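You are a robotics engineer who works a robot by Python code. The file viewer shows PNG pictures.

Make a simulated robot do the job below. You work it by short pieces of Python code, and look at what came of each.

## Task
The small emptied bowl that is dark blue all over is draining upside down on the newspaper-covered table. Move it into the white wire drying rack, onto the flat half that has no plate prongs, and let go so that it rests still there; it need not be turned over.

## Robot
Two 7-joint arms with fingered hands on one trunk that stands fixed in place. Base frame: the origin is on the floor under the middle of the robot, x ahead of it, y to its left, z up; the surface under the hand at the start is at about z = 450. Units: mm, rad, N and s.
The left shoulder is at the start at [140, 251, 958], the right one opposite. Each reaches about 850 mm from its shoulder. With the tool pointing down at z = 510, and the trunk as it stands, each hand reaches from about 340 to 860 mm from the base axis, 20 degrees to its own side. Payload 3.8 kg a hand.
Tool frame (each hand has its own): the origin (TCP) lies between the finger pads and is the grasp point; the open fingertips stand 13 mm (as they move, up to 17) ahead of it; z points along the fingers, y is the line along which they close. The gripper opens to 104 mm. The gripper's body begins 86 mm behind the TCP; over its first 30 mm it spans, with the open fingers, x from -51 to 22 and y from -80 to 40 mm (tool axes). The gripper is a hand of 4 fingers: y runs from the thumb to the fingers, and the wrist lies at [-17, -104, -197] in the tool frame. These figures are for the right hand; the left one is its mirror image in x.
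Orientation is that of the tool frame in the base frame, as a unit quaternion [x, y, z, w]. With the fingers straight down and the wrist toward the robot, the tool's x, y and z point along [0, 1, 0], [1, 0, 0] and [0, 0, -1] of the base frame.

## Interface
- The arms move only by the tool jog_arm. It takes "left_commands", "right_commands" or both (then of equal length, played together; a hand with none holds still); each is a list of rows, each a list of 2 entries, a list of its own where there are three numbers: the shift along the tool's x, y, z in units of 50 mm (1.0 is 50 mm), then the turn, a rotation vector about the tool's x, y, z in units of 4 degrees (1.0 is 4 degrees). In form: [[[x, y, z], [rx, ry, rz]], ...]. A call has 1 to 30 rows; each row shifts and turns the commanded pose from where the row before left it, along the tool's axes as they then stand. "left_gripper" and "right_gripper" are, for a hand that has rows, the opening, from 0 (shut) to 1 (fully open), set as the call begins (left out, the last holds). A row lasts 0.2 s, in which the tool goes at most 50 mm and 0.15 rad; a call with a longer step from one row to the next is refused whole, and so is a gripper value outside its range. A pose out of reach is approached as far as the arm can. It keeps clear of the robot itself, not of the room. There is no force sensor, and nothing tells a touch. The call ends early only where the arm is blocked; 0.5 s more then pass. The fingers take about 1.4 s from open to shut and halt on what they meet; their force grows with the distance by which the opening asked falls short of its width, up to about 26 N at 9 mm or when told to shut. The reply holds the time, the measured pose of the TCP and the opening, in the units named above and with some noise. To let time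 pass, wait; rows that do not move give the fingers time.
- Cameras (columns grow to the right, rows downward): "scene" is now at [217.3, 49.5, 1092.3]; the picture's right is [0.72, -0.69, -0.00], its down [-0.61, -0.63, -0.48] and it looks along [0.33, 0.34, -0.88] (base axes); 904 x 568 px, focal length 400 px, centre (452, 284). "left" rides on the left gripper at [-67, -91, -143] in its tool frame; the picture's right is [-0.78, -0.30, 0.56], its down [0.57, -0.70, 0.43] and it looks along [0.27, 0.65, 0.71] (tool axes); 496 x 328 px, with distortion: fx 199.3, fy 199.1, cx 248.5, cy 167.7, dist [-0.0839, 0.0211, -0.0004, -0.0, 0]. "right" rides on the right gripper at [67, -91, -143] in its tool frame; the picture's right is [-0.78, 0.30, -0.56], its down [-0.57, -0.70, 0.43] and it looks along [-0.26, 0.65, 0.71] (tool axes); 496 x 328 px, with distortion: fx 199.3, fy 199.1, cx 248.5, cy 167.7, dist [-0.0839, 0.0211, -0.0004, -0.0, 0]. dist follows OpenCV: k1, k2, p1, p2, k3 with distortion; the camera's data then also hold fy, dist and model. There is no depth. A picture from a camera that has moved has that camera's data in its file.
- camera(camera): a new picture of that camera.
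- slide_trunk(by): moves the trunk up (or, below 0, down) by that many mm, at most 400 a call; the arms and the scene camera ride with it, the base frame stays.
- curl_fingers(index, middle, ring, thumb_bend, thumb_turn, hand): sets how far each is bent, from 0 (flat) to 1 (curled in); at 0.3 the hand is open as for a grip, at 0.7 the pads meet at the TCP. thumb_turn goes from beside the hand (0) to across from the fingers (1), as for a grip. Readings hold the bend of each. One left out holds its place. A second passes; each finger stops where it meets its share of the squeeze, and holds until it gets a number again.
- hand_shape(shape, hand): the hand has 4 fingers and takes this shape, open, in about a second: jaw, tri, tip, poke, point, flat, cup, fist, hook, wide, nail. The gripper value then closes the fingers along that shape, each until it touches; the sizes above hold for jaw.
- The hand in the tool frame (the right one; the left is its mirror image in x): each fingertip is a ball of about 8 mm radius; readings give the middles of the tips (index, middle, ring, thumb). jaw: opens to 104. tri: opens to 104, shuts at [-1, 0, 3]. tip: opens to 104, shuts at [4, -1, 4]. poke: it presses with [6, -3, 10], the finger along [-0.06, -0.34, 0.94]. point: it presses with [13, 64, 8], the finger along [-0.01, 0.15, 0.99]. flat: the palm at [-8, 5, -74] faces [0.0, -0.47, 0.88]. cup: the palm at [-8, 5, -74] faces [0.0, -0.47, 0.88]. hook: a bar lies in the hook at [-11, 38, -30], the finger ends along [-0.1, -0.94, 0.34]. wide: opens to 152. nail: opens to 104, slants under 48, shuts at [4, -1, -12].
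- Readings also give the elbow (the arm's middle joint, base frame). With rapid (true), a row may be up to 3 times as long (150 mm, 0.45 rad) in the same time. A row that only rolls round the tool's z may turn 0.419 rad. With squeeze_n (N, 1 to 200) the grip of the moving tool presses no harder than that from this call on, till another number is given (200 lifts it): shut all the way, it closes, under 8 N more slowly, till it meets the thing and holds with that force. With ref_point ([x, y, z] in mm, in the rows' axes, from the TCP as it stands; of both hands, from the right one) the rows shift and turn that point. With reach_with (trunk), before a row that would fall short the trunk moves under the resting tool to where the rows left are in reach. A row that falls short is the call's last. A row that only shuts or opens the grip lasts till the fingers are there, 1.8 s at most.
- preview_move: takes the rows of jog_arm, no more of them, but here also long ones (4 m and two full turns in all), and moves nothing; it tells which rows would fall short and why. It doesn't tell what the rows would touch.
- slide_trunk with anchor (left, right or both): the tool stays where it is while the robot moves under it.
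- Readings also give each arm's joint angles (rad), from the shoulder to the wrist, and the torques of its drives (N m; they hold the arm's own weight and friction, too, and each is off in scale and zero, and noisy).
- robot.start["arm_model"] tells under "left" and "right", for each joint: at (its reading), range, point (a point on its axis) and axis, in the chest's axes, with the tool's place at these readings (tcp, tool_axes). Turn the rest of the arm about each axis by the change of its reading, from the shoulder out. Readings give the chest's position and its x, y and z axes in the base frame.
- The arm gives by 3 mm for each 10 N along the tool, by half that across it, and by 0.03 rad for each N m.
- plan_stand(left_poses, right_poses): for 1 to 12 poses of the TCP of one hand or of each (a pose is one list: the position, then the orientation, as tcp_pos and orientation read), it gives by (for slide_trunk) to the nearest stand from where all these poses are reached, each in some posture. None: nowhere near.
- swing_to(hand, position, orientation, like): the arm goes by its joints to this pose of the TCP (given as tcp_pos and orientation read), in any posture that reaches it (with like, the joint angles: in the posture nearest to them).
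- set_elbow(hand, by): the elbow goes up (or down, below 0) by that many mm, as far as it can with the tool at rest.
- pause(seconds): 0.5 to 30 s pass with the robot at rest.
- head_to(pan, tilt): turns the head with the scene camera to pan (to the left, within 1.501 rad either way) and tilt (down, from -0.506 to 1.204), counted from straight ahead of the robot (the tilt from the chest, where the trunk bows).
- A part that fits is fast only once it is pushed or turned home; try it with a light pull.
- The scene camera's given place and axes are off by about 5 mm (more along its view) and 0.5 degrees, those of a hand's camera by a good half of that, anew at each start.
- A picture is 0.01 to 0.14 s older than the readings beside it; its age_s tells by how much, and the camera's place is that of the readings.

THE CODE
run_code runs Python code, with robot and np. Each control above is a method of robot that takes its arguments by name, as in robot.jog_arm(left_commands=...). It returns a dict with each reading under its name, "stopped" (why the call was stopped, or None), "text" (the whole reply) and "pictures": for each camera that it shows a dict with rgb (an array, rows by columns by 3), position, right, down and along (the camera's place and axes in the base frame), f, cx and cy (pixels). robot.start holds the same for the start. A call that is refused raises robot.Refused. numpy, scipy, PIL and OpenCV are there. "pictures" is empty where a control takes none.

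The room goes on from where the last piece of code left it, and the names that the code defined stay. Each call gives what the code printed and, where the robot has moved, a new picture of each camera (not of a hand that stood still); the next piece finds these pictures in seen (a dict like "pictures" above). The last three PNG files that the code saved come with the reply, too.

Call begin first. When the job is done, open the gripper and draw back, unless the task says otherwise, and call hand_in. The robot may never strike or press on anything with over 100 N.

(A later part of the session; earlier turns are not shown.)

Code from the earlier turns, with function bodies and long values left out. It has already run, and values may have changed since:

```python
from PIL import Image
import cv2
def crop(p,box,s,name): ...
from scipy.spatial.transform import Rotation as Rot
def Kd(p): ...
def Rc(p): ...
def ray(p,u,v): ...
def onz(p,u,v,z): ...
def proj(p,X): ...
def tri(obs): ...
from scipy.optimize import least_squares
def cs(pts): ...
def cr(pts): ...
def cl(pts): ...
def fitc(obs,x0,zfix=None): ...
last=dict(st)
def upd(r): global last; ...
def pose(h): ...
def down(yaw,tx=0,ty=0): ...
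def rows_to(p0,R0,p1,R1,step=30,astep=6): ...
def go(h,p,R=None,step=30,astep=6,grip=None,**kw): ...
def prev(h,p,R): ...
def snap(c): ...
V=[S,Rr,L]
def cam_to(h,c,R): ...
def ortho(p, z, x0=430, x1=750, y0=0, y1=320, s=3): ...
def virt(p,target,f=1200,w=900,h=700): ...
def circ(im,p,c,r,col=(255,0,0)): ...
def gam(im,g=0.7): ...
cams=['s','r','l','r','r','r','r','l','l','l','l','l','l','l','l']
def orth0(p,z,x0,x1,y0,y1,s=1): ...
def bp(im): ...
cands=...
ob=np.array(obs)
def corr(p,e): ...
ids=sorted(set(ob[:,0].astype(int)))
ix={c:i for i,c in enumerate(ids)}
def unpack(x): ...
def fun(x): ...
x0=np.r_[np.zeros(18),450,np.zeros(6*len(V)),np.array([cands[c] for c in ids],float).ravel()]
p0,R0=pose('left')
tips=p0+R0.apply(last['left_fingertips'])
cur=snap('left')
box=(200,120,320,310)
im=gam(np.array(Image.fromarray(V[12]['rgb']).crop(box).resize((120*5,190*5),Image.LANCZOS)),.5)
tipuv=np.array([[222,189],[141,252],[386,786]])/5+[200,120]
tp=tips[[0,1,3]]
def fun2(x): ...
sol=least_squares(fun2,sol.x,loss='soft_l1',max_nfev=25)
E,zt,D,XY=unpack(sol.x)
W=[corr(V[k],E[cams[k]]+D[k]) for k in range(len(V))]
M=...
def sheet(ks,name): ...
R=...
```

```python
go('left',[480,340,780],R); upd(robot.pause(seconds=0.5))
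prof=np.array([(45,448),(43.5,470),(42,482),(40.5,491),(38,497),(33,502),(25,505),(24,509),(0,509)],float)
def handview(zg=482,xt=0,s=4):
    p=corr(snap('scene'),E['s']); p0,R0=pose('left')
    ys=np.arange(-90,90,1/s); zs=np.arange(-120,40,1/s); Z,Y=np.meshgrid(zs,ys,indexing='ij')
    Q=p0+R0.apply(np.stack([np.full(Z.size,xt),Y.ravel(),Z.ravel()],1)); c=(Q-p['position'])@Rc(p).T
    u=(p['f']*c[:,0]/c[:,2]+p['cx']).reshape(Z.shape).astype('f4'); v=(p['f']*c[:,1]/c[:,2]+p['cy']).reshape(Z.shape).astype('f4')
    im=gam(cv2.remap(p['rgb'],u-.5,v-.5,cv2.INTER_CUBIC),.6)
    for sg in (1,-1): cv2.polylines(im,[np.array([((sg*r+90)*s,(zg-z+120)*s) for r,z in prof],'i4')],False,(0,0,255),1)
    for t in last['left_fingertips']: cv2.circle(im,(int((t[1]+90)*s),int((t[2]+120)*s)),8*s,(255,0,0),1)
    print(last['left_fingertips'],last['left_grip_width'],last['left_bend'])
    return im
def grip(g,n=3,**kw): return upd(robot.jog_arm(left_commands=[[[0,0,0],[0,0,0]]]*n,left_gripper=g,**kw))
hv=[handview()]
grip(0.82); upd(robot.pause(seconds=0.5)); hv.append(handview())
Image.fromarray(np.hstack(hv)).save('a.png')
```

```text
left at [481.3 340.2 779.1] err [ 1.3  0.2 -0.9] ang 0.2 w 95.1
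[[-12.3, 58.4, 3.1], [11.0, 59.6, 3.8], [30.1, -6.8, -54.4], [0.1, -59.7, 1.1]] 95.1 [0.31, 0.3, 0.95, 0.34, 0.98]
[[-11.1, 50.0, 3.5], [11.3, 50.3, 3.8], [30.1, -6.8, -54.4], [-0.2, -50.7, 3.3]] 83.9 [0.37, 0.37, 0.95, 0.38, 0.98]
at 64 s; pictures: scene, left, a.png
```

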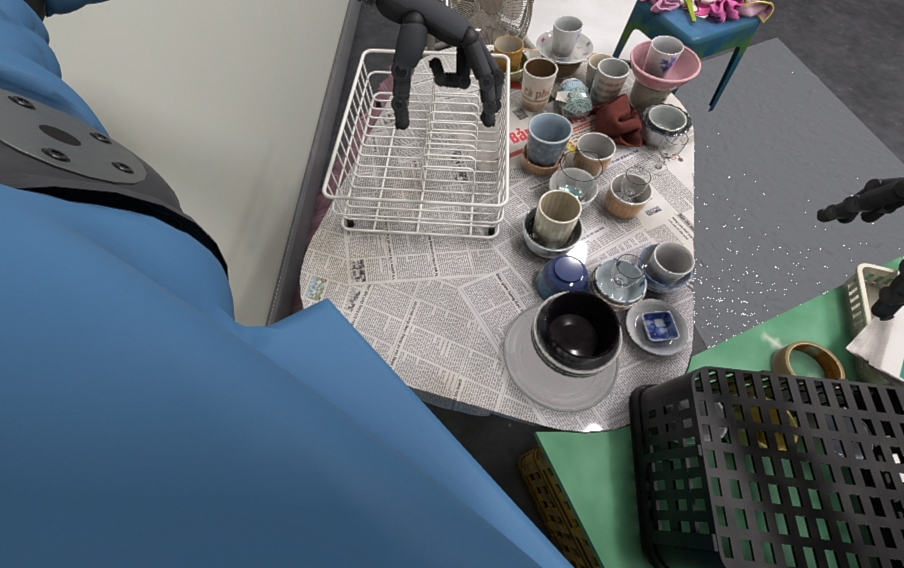

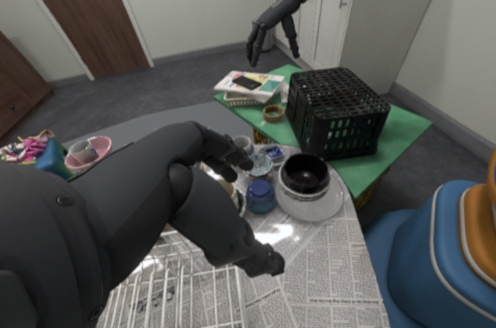

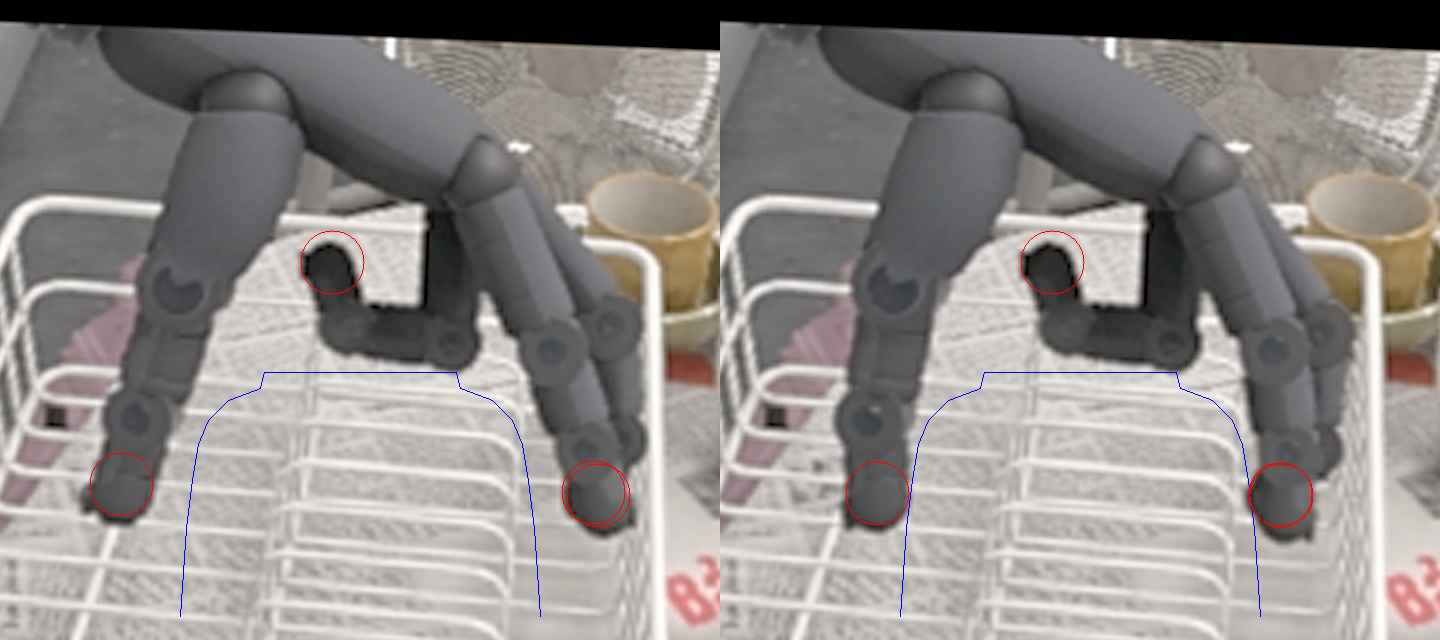

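```python
RG=down(-1.5); G=np.array([594,161,484.])
go('left',[530,260,720],down(-15),grip=1.0)
prev('left',G,RG)
go('left',[594,161,640],RG)
go('left',[594,161,590],RG,step=15); upd(robot.pause(seconds=0.5))
print(last['left_elbow'],last['left_joint angles'],last['left_fingertips'])
def check(name='a.png',extra=None):
    out=[]; p0,R0=pose('left'); tips=p0+R0.apply(last['left_fingertips'])
    for c,k in [('left','l'),('right','r'),('scene','s')]:
        p=corr(snap(c),E[k]); tg=[594,161,500] if extra is None else extra
        q=virt(p,tg,f=2.6*np.linalg.norm(p['position']-tg),w=640,h=600); im=gam(q['rgb'],.6)
        if extra is None:
            for n in ['foot','bbowl','sau']: circ(im,q,M[n][:3],M[n][3])
        for t in tips[[0,1,3]]:
            u,v=proj(q,t)[0]; cv2.circle(im,(int(u),int(v)),int(8*q['f']/((t-q['position'])@q['along'])),(0,255,0),1)
        out.append(im)
    Image.fromarray(np.hstack(out)).save(name); print('tips',tips.round(1).tolist())
check()
```

```text
left at [529.4 261.3 718.9] err [-0.6  1.3 -1.1] ang 0.35 w 96.0
every row is in reach
left fingertips at the last pose, as now bent (base frame): [[650.0, 146.0, 481.0], [654.0, 169.0, 480.0], [587.0, 190.0, 537.0], [534.0, 162.0, 482.0]]
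left at [592.4 158.9 639.5] err [-1.6 -2.1 -0.5] ang 0.28 w 96.0
left at [596.7 161.6 590.4] err [2.7 0.6 0.4] ang 0.36 w 96.0
[321.3, 426.0, 758.7] [0.99, 0.651, -1.011, 1.958, 0.358, -1.388, 1.021] [[-12.0, 57.3, 3.3], [10.7, 59.8, 3.9], [30.1, -6.8, -54.4], [-0.1, -59.4, 1.4]]
tips [[653.7, 147.6, 587.3], [656.9, 170.2, 586.6], [591.1, 191.8, 645.0], [537.4, 163.1, 589.5]]
at 71 s; pictures: scene, left, a.png
```

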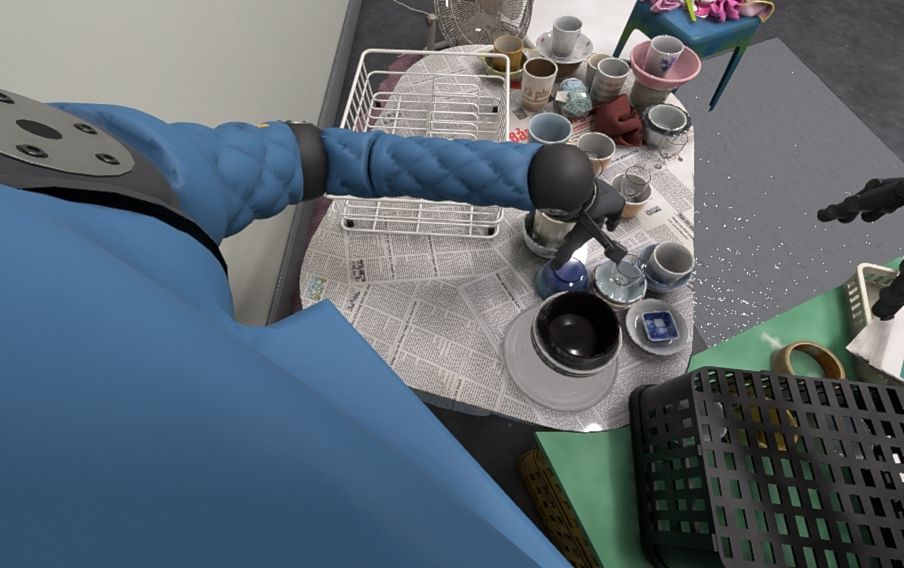

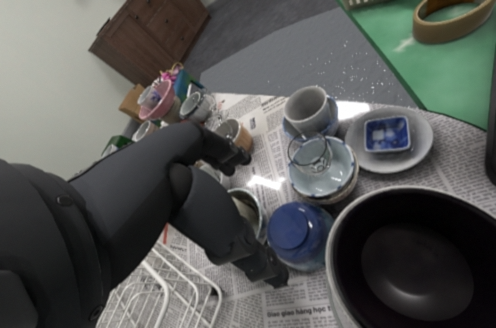

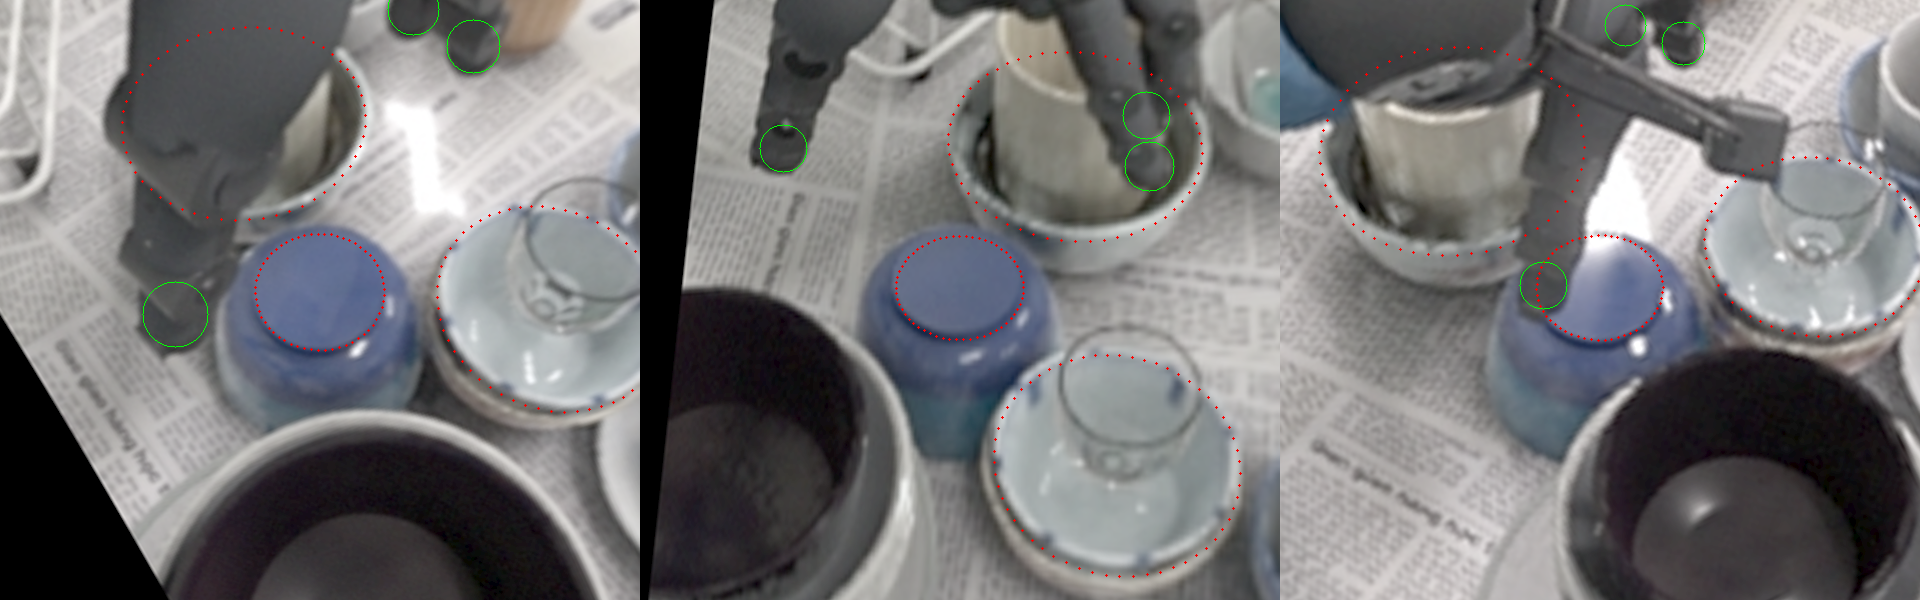

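```python
go('left',[594,161,550],RG,step=10)
go('left',[594,161,520],RG,step=6); upd(robot.pause(seconds=0.5)); print(pose('left')[0], last['left_joint torques'])
check()
```

```text
left at [593.9 161.8 550.2] err [-0.1  0.8  0.2] ang 0.31 w 96.0
left at [593.4 162.4 520.6] err [-0.6  1.4  0.6] ang 0.31 w 96.0
[593.4 162.3 520.5] [12.1, 0.7, 5.31, 4.26, -0.6, 0.43, -0.12]
tips [[650.4, 149.0, 517.3], [653.4, 171.7, 516.8], [587.1, 192.4, 575.0], [534.0, 163.5, 518.9]]
at 78 s; pictures: scene, left, a.png
```

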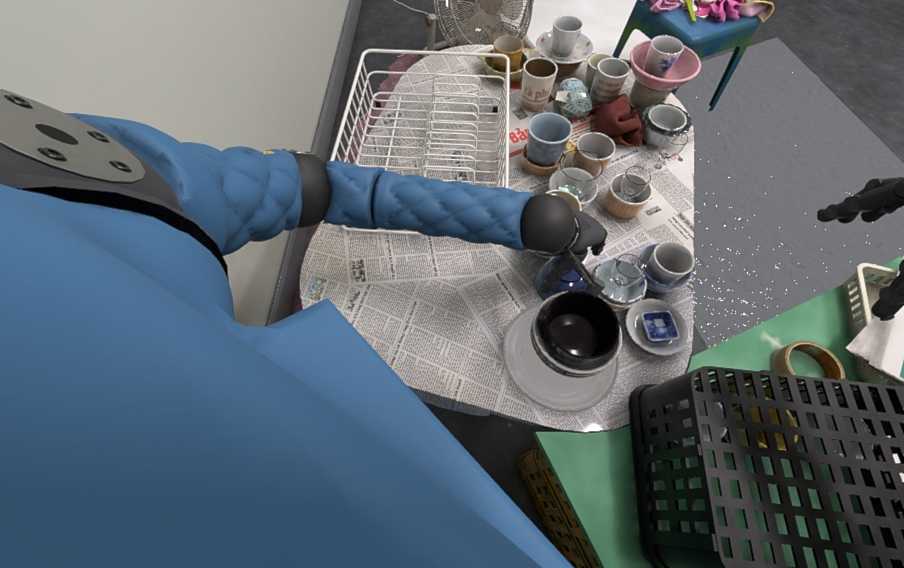

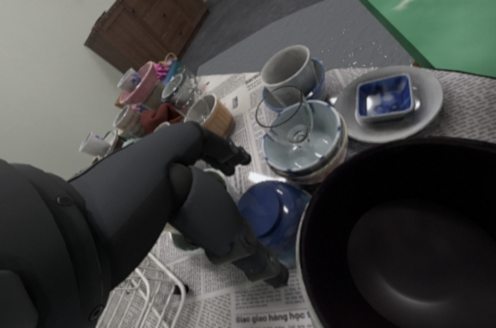

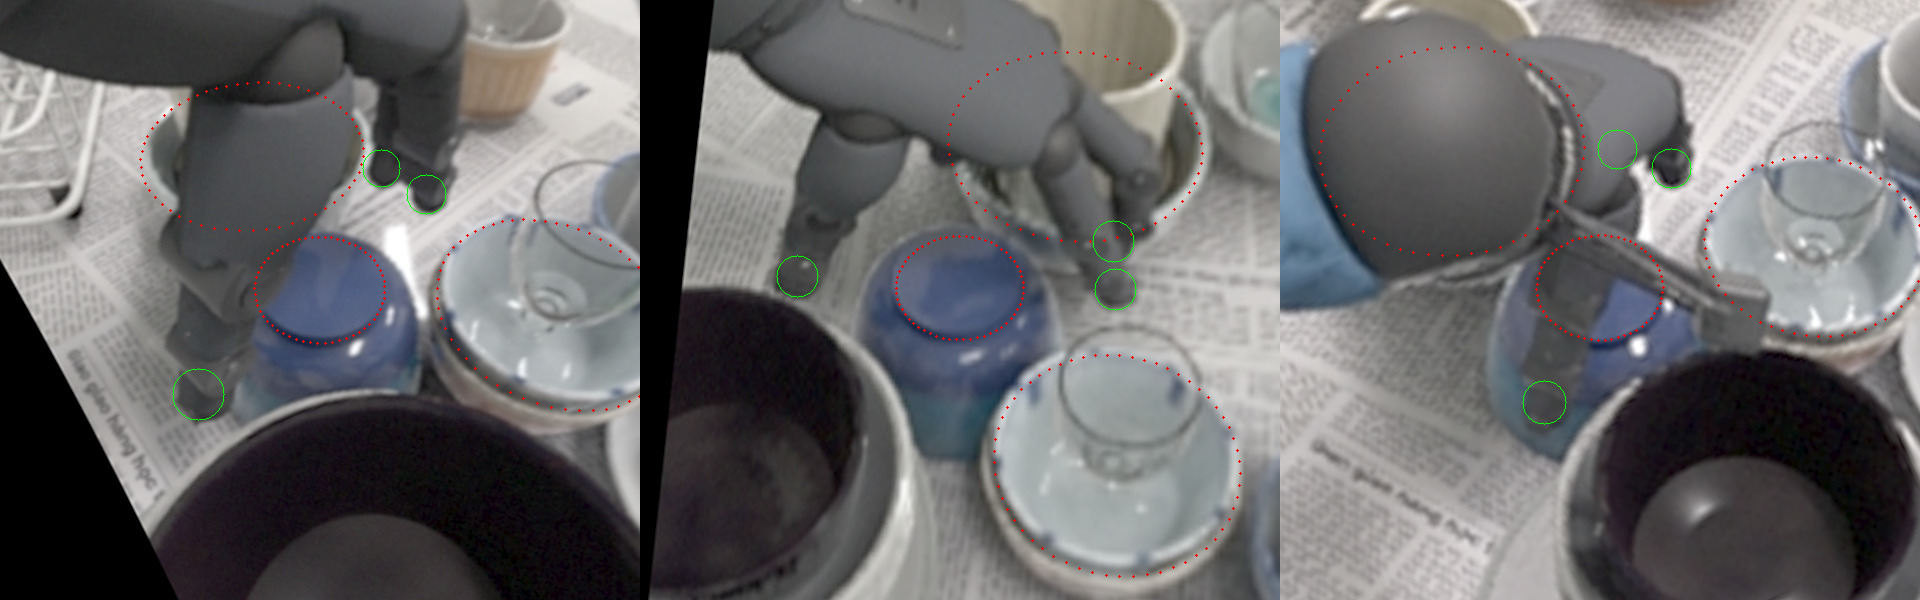

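```python
def dmove(d,n,**kw):
    p0,R0=pose('left'); r=upd(robot.jog_arm(left_commands=[[(R0.inv().apply(np.array(d,float))/n/50).tolist(),[0,0,0]]]*n,**kw)); print(pose('left')[0],last['left_grip_width']); return r
dmove([0.5,-1.5,-20],5); check('b.png')
p0,_=pose('left'); dmove([0,0,484-p0[2]],5); upd(robot.pause(seconds=0.5)); print(pose('left')[0], last['left_joint torques'])
check()
```

```text
[593.8 160.8 499.4] 96.0
tips [[650.8, 147.5, 496.2], [653.8, 170.2, 495.7], [587.5, 190.9, 553.9], [534.4, 162.0, 497.8]]
[593.3 159.5 482.7] 96.0
[593.4 159.5 482.9] [11.68, 1.1, 5.04, 4.47, -0.56, 0.45, -0.07]
tips [[650.4, 146.2, 479.7], [653.4, 168.9, 479.2], [587.1, 189.6, 537.4], [534.0, 160.7, 481.3]]
at 85 s; pictures: scene, left, b.png, a.png
```

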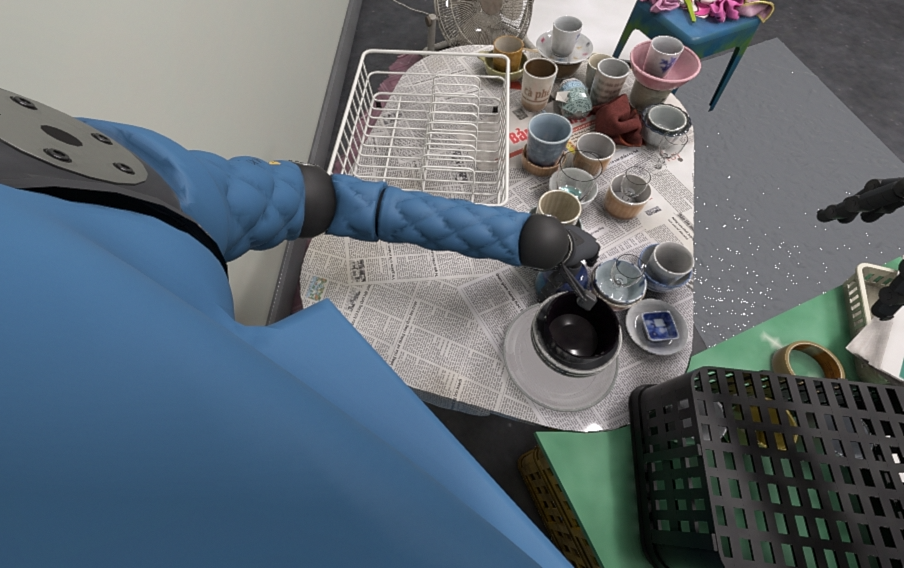

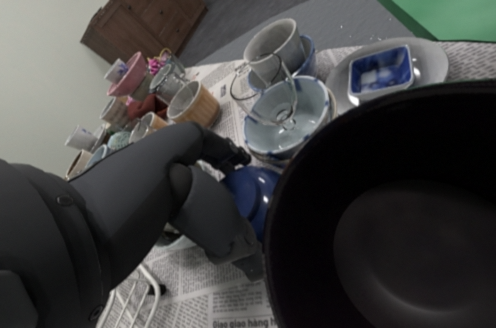

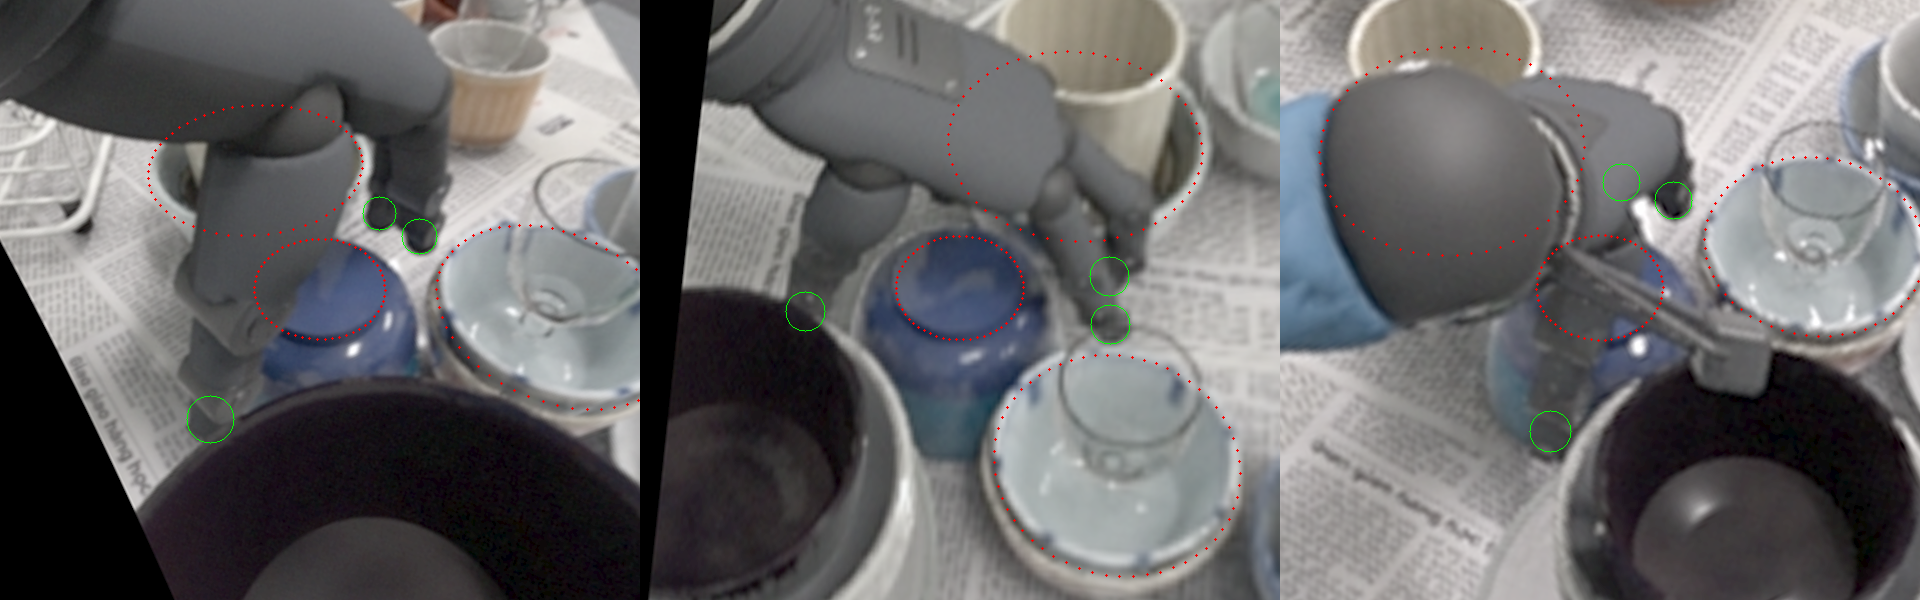

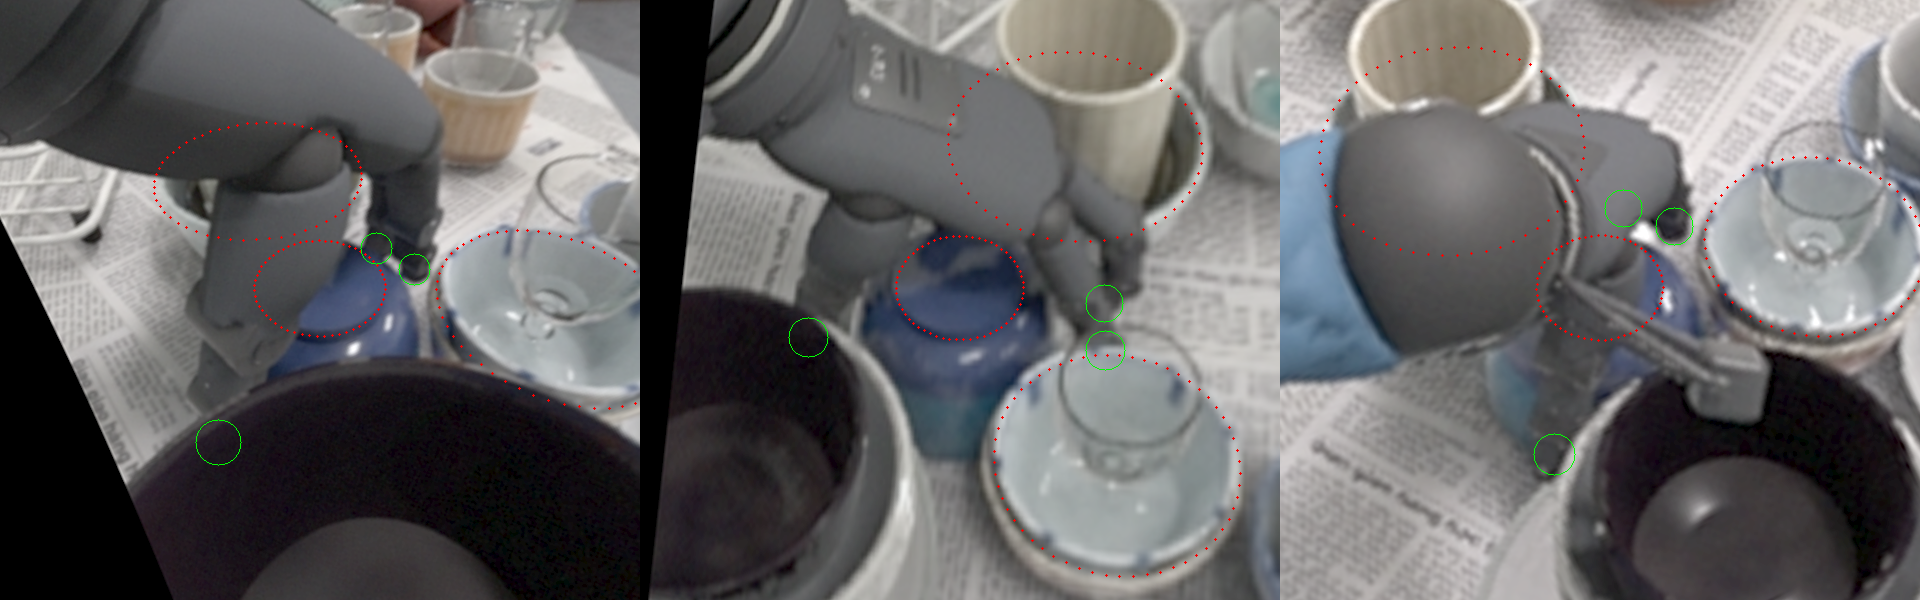

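```python
dmove([0.7,2,0],2)
grip(0.0,n=6,squeeze_n=6); upd(robot.pause(seconds=1.0)); print(last['left_grip_width'],last['left_fingertips'],last['left_bend'])
grip(0.0,n=4,squeeze_n=16); upd(robot.pause(seconds=0.5)); print(last['left_grip_width'],last['left_fingertips'],last['left_bend'],pose('left')[0],last['left_joint torques'])
check()
```

```text
[594.3 162.  484.7] 96.0
83.0 [[-11.5, 49.7, 5.5], [10.9, 43.1, 4.2], [29.9, -5.6, -63.8], [-0.1, -47.5, 2.3]] [0.36, 0.43, 1.0, 0.38, 0.99]
81.1 [[-11.0, 46.5, 6.2], [10.9, 43.1, 4.2], [30.4, -3.5, -63.8], [-0.4, -46.3, 2.6]] [0.38, 0.43, 1.0, 0.39, 0.99] [594.3 161.9 484.8] [12.0, 0.93, 4.92, 4.09, -0.59, 0.34, -0.03]
tips [[640.6, 149.9, 478.7], [637.6, 171.8, 480.8], [591.3, 192.2, 548.7], [548.0, 162.6, 482.1]]
at 92 s; pictures: scene, left, a.png
```

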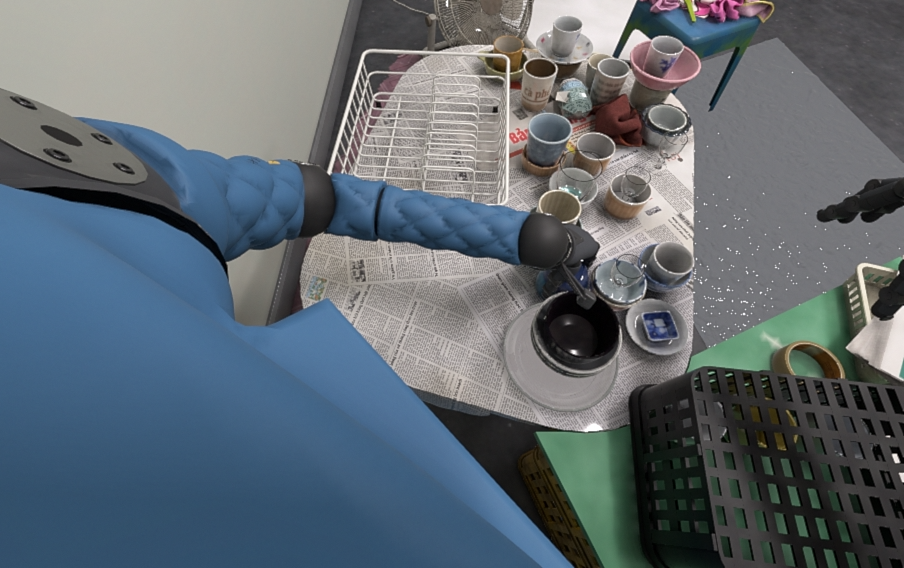

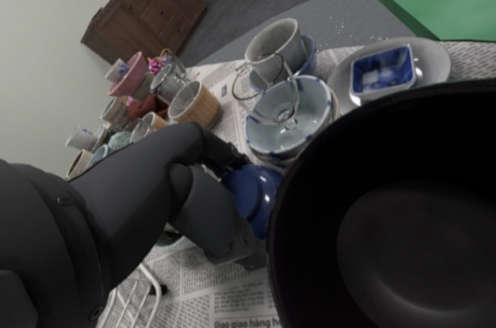

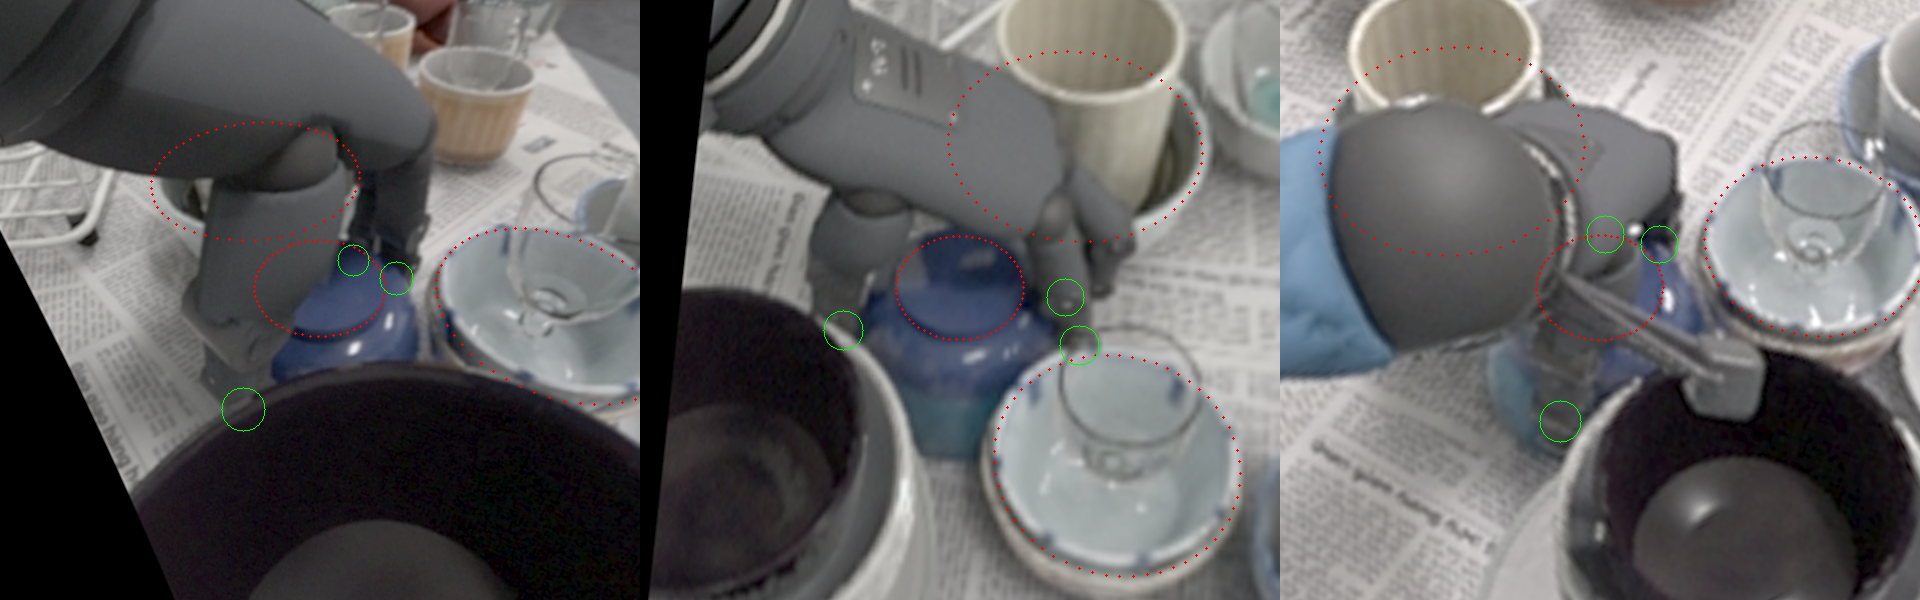

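```python
dmove([-2,2,5],3); dmove([0,0,13],5); upd(robot.pause(seconds=0.5)); print(last['left_fingertips'],last['left_joint torques'])
check()
```

```text
[593.4 164.5 488.5] 81.1
[593.1 163.9 501.4] 81.0
[[-11.0, 46.5, 6.2], [10.9, 43.1, 4.2], [30.4, -3.5, -63.8], [-0.4, -46.3, 2.6]] [12.71, 0.88, 5.61, 4.61, -0.67, 0.49, -0.07]
tips [[639.5, 152.1, 495.3], [636.5, 174.0, 497.4], [590.2, 194.4, 565.3], [546.9, 164.8, 498.7]]
at 95 s; pictures: scene, left, a.png
```

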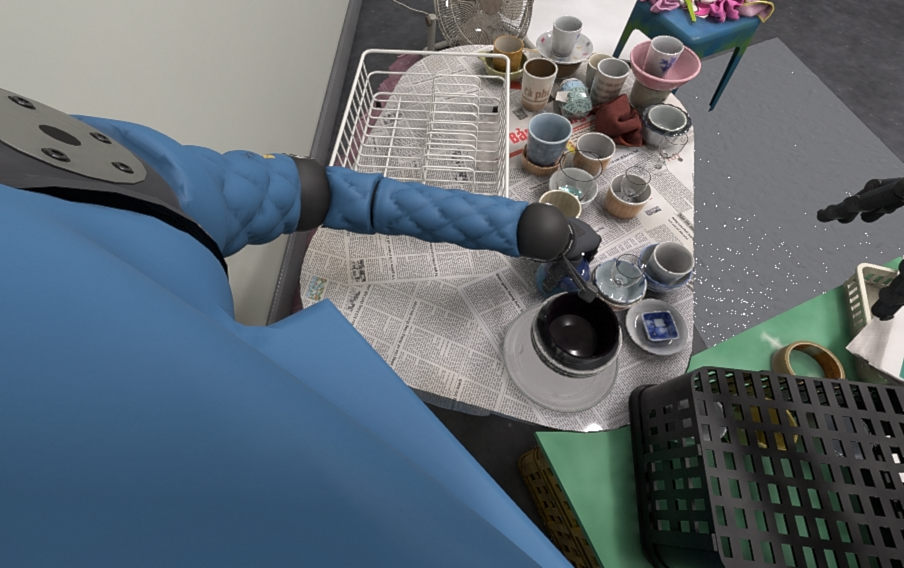

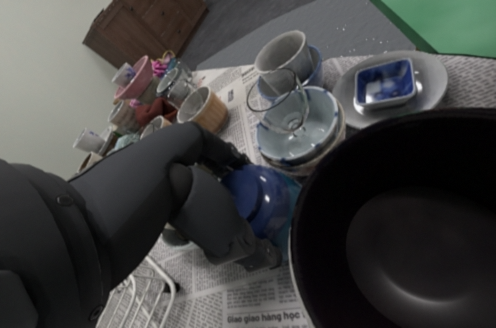

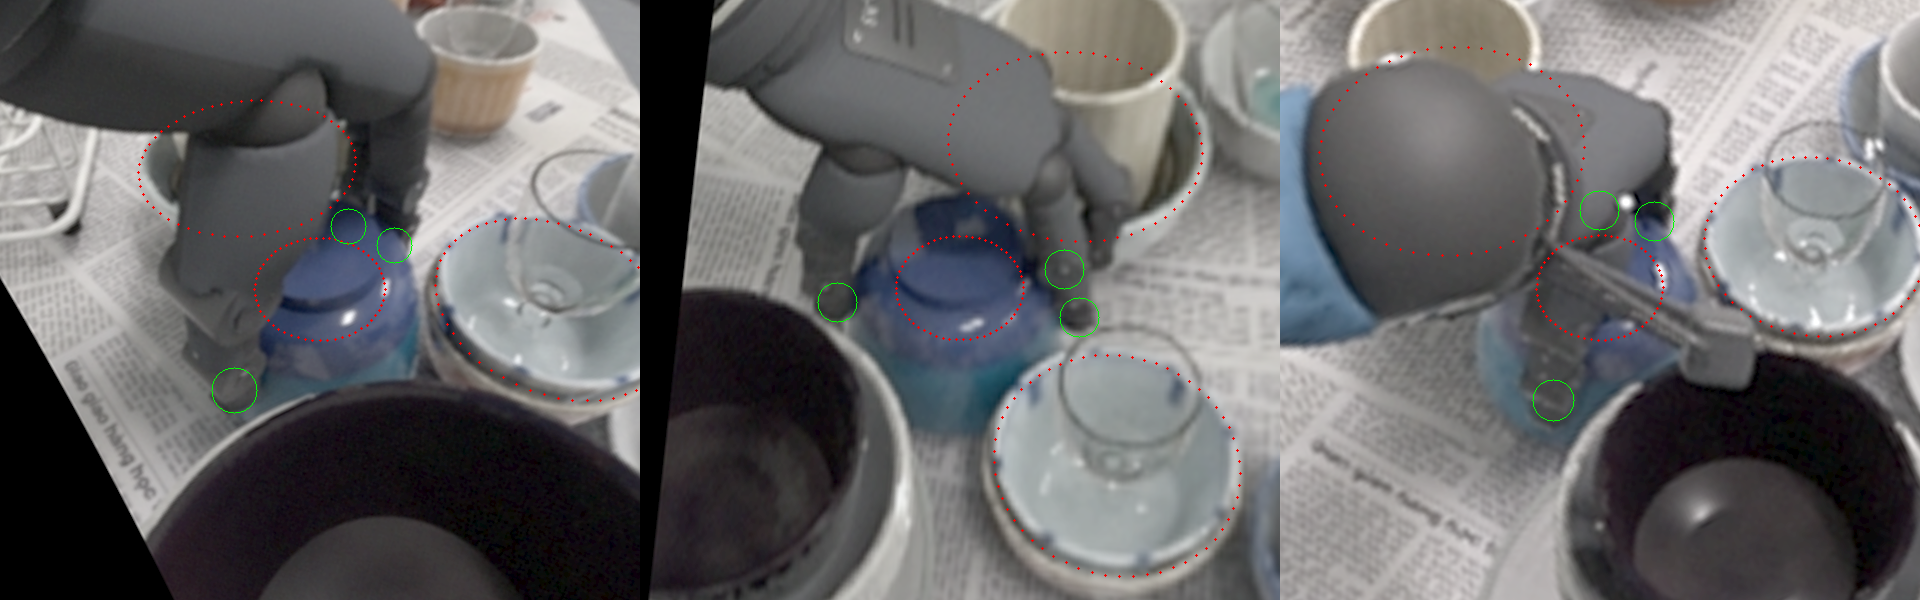

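```python
dmove([0,0,10],4); dmove([-8,1,10],5); dmove([0,0,18],6); check('b.png')
dmove([-4,9,12],4); dmove([0,3,90],10); upd(robot.pause(seconds=0.5)); print(last['left_fingertips'],last['left_joint torques'])
check(extra=pose('left')[0]-[0,0,30])
```

```text
[591.3 162.8 511.6] 81.0
[583.6 165.9 523.9] 82.3
[582.8 165.3 538.8] 82.6
tips [[627.8, 153.1, 533.0], [626.4, 175.2, 535.0], [579.8, 195.6, 602.7], [538.0, 166.1, 534.8]]
[581.2 174.7 552.6] 82.6
[578.  178.5 642.7] 78.9
[[-10.0, 45.0, 5.1], [11.0, 43.0, 3.9], [30.4, -3.5, -63.8], [-0.3, -46.5, 3.2]] [12.77, 1.26, 5.92, 3.5, -0.74, 0.55, -0.03]
tips [[622.9, 167.6, 637.7], [621.4, 188.6, 639.0], [575.0, 208.8, 706.6], [531.6, 179.4, 639.3]]
at 103 s; pictures: scene, left, b.png, a.png
```

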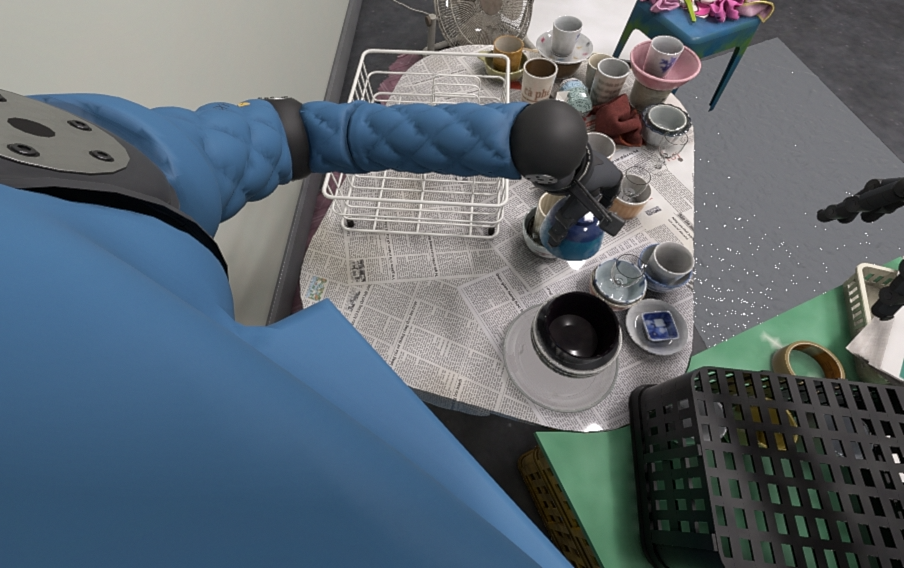

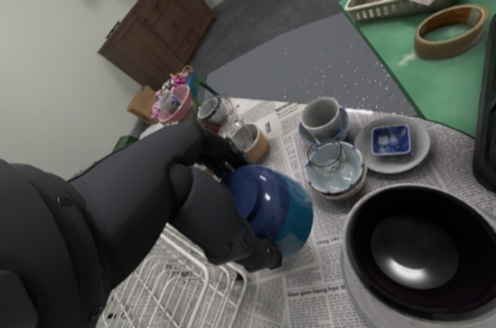

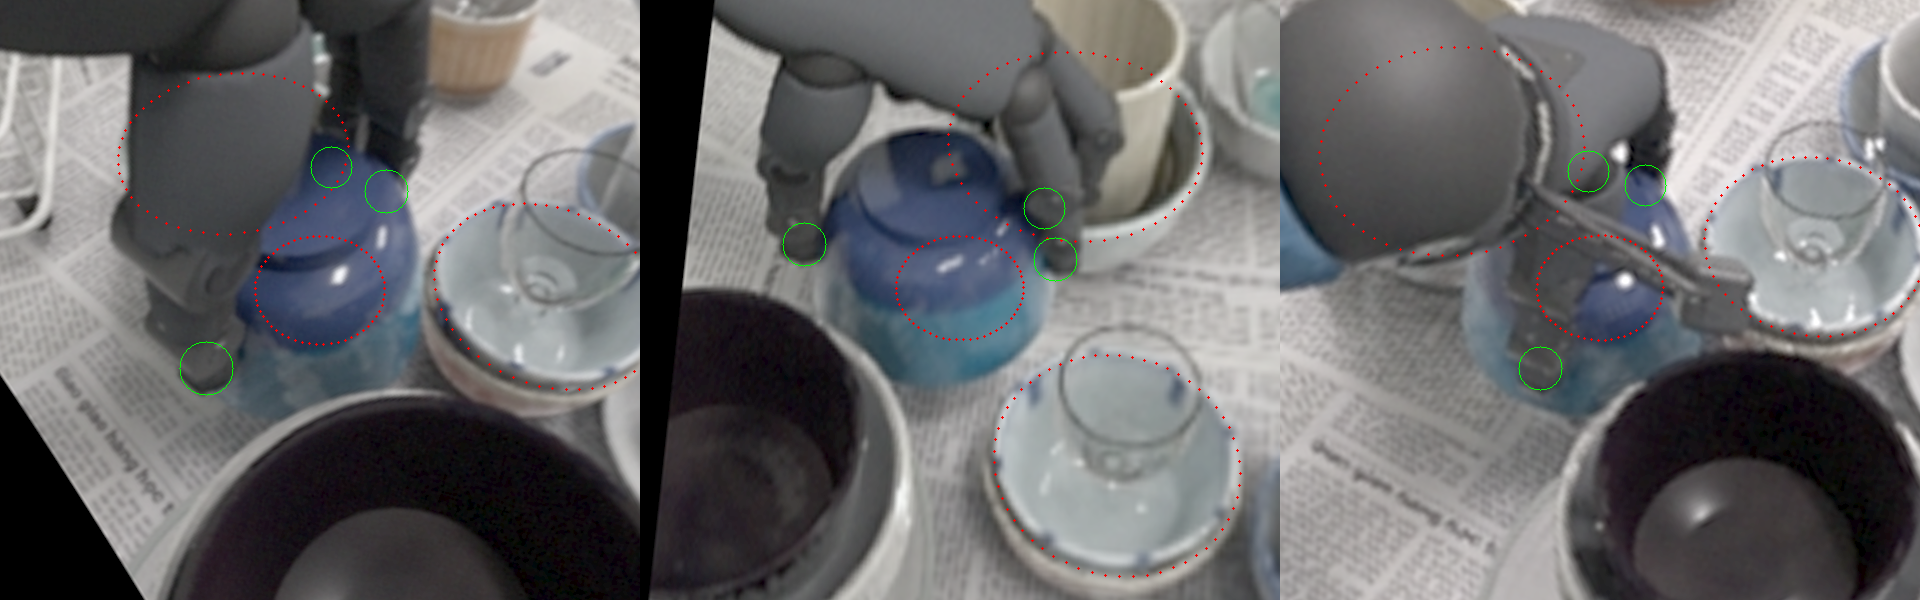

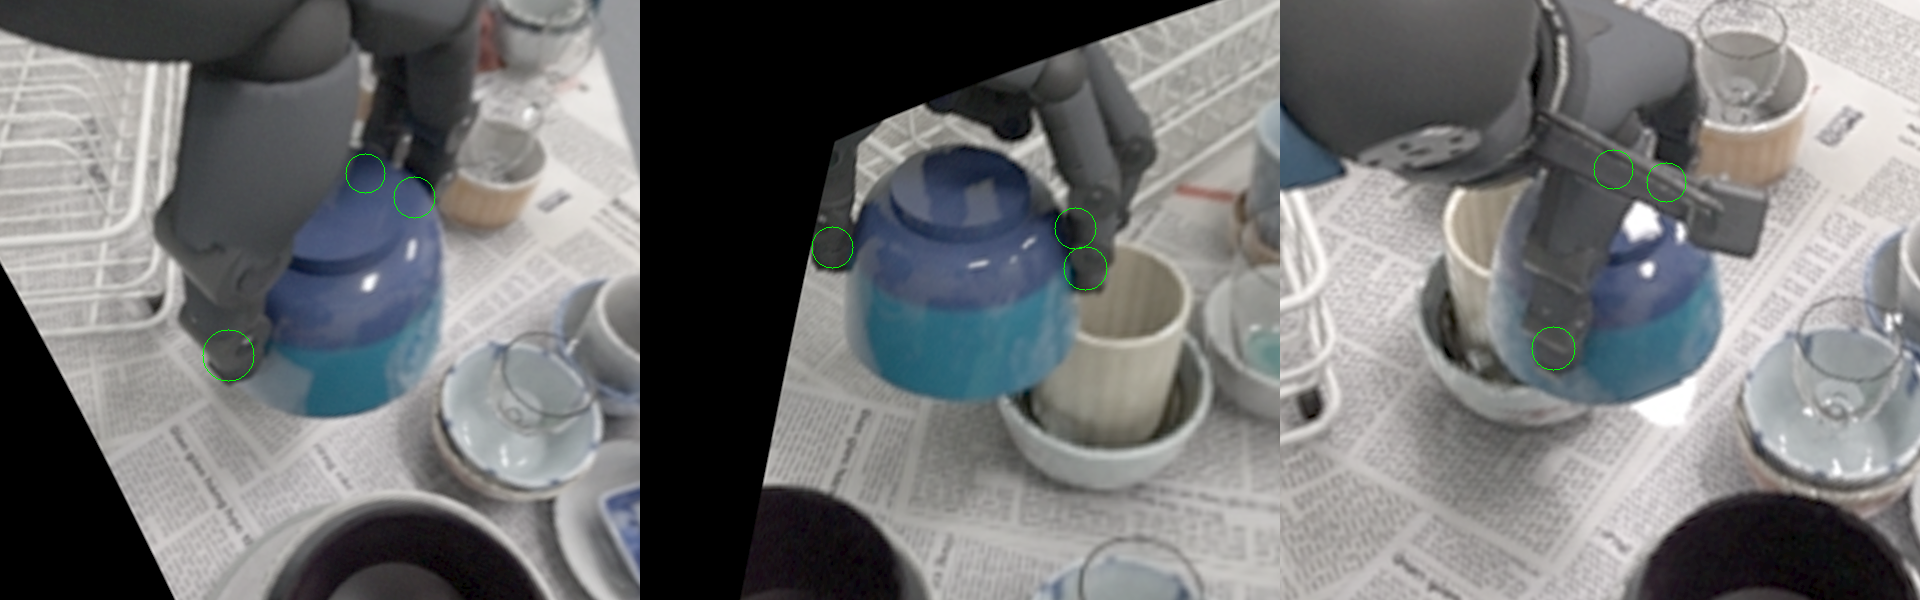

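```python
ref_left=snap('left')
# triangulate wire crossings picked in the z=465 top views
def frompx(p,px,py): return proj(p,[850-py/2,850-px/2,465])[0]
for a,b in [((591,711),(588,696)),((551,662),(545,646)),((509,617),(503,601)),((469,573),(464,555)),((427,526),(425,511))]:
    print(tri([(W[14],*frompx(V[14],*a)),(W[0],*frompx(V[0],*b))]))
Image.fromarray(np.hstack([gam(ortho(W[14],464,380,700,420,720,3),.9),gam(ortho(W[0],464,380,700,420,720,3),.9)])).save('a.png')
```

```text
(array([494.5, 553.8, 470.1]), [array([ 0.2, -0.1]), array([-0.2,  0.1])])
(array([518.5, 573.3, 472.2]), [array([ 0., -0.]), array([-0.1,  0. ])])
(array([540.5, 593.7, 472.7]), [array([0., 0.]), array([-0.,  0.])])
(array([562.5, 612.8, 473.2]), [array([ 0.2, -0.2]), array([-0.3,  0.1])])
(array([585.8, 633.9, 471.1]), [array([ 0.1, -0.1]), array([-0.1,  0. ])])
at 103 s; pictures: a.png
```

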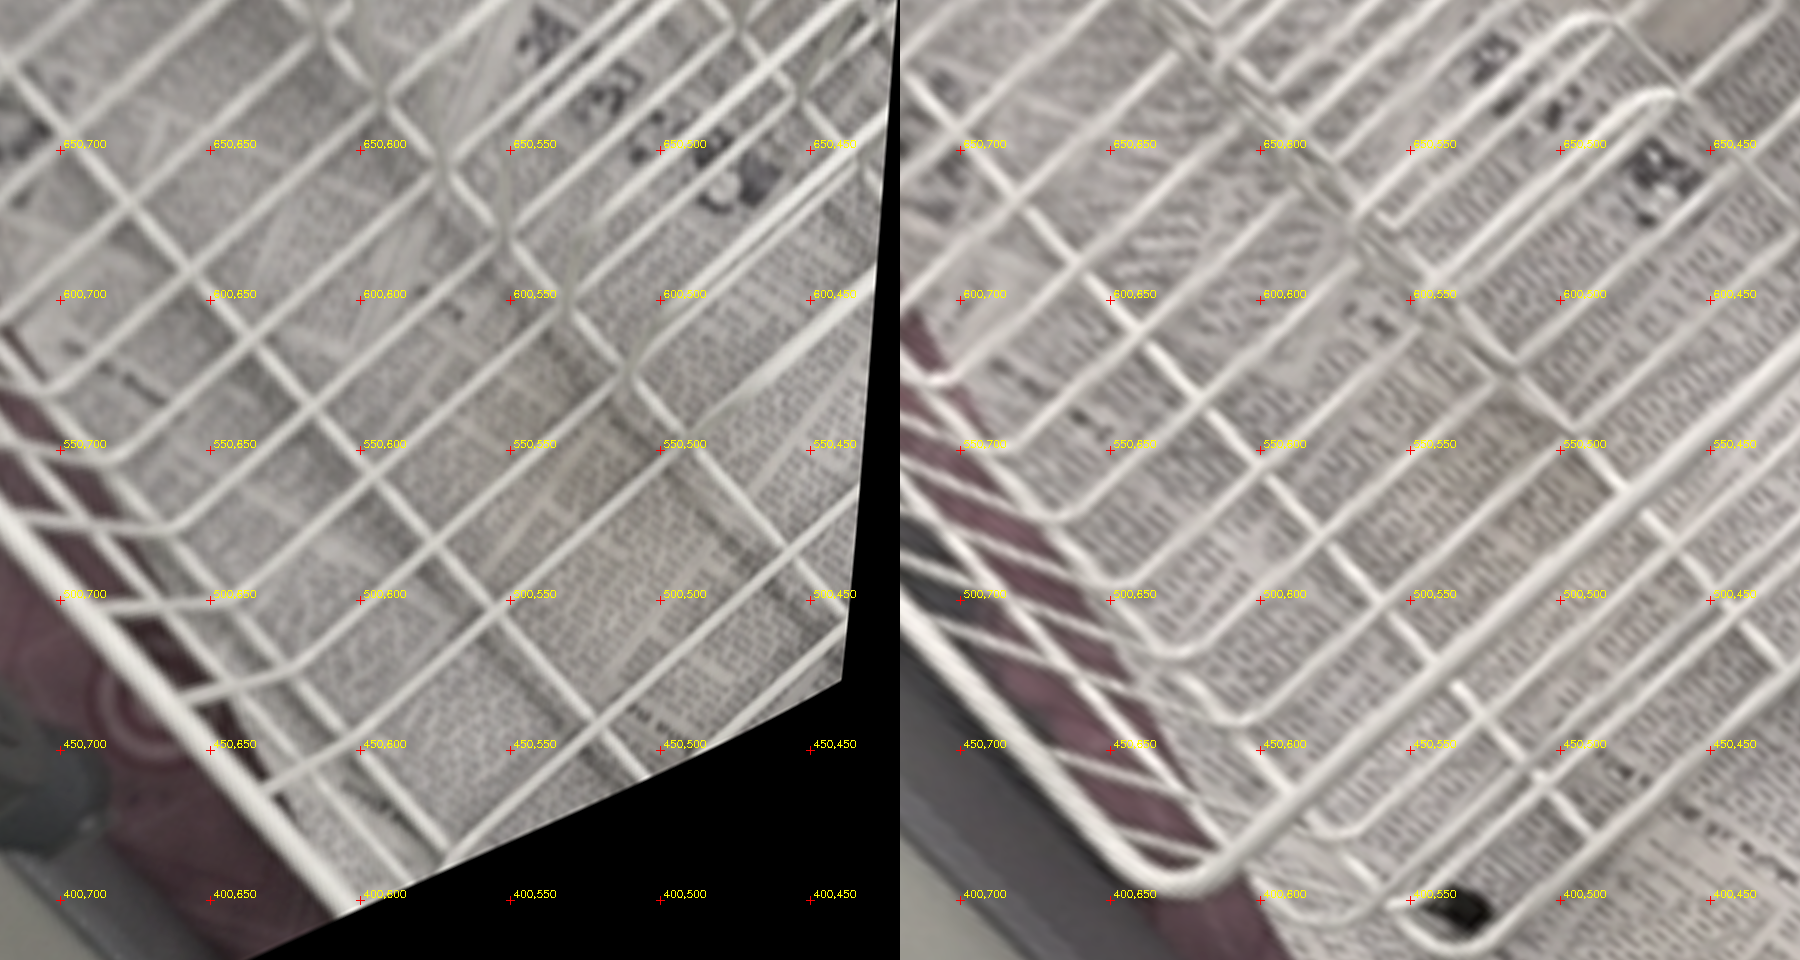

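```python
RP=down(28); T=np.array([525.2,565.9])
prev('left',[*T,660],RP)
go('left',[560,250,662],down(3),step=15)
go('left',[*T,660],RP,step=18); upd(robot.pause(seconds=0.5))
print(last['left_elbow'],last['left_joint angles'],last['left_fingertips'])
prev('left',[*T,505],RP)
now=snap('left')
Image.fromarray(np.hstack([cv2.resize(gam(p['rgb'][130:300,190:340],.6),None,fx=5,fy=5,interpolation=cv2.INTER_CUBIC) for p in (ref_left,now)])).save('a.png')
```

```text
every row is in reach
left fingertips at the last pose, as now bent (base frame): [[573.0, 576.0, 652.0], [561.0, 594.0, 653.0], [510.0, 590.0, 721.0], [487.0, 543.0, 654.0]]
left at [562.3 248.2 660.8] err [ 2.3 -1.8 -1.2] ang 0.52 w 78.5
left at [524.  566.4 659.3] err [-1.2  0.5 -0.7] ang 0.26 w 79.0
[151.1, 572.9, 988.2] [0.632, 1.696, -0.744, 1.895, 0.881, -0.731, 1.171] [[-10.7, 43.6, 5.4], [11.0, 43.0, 3.9], [30.4, -3.5, -63.8], [-0.3, -46.5, 3.2]]
every row is in reach
left fingertips at the last pose, as now bent (base frame): [[571.0, 576.0, 499.0], [560.0, 595.0, 501.0], [509.0, 590.0, 569.0], [486.0, 544.0, 501.0]]
at 109 s; pictures: scene, left, a.png
```

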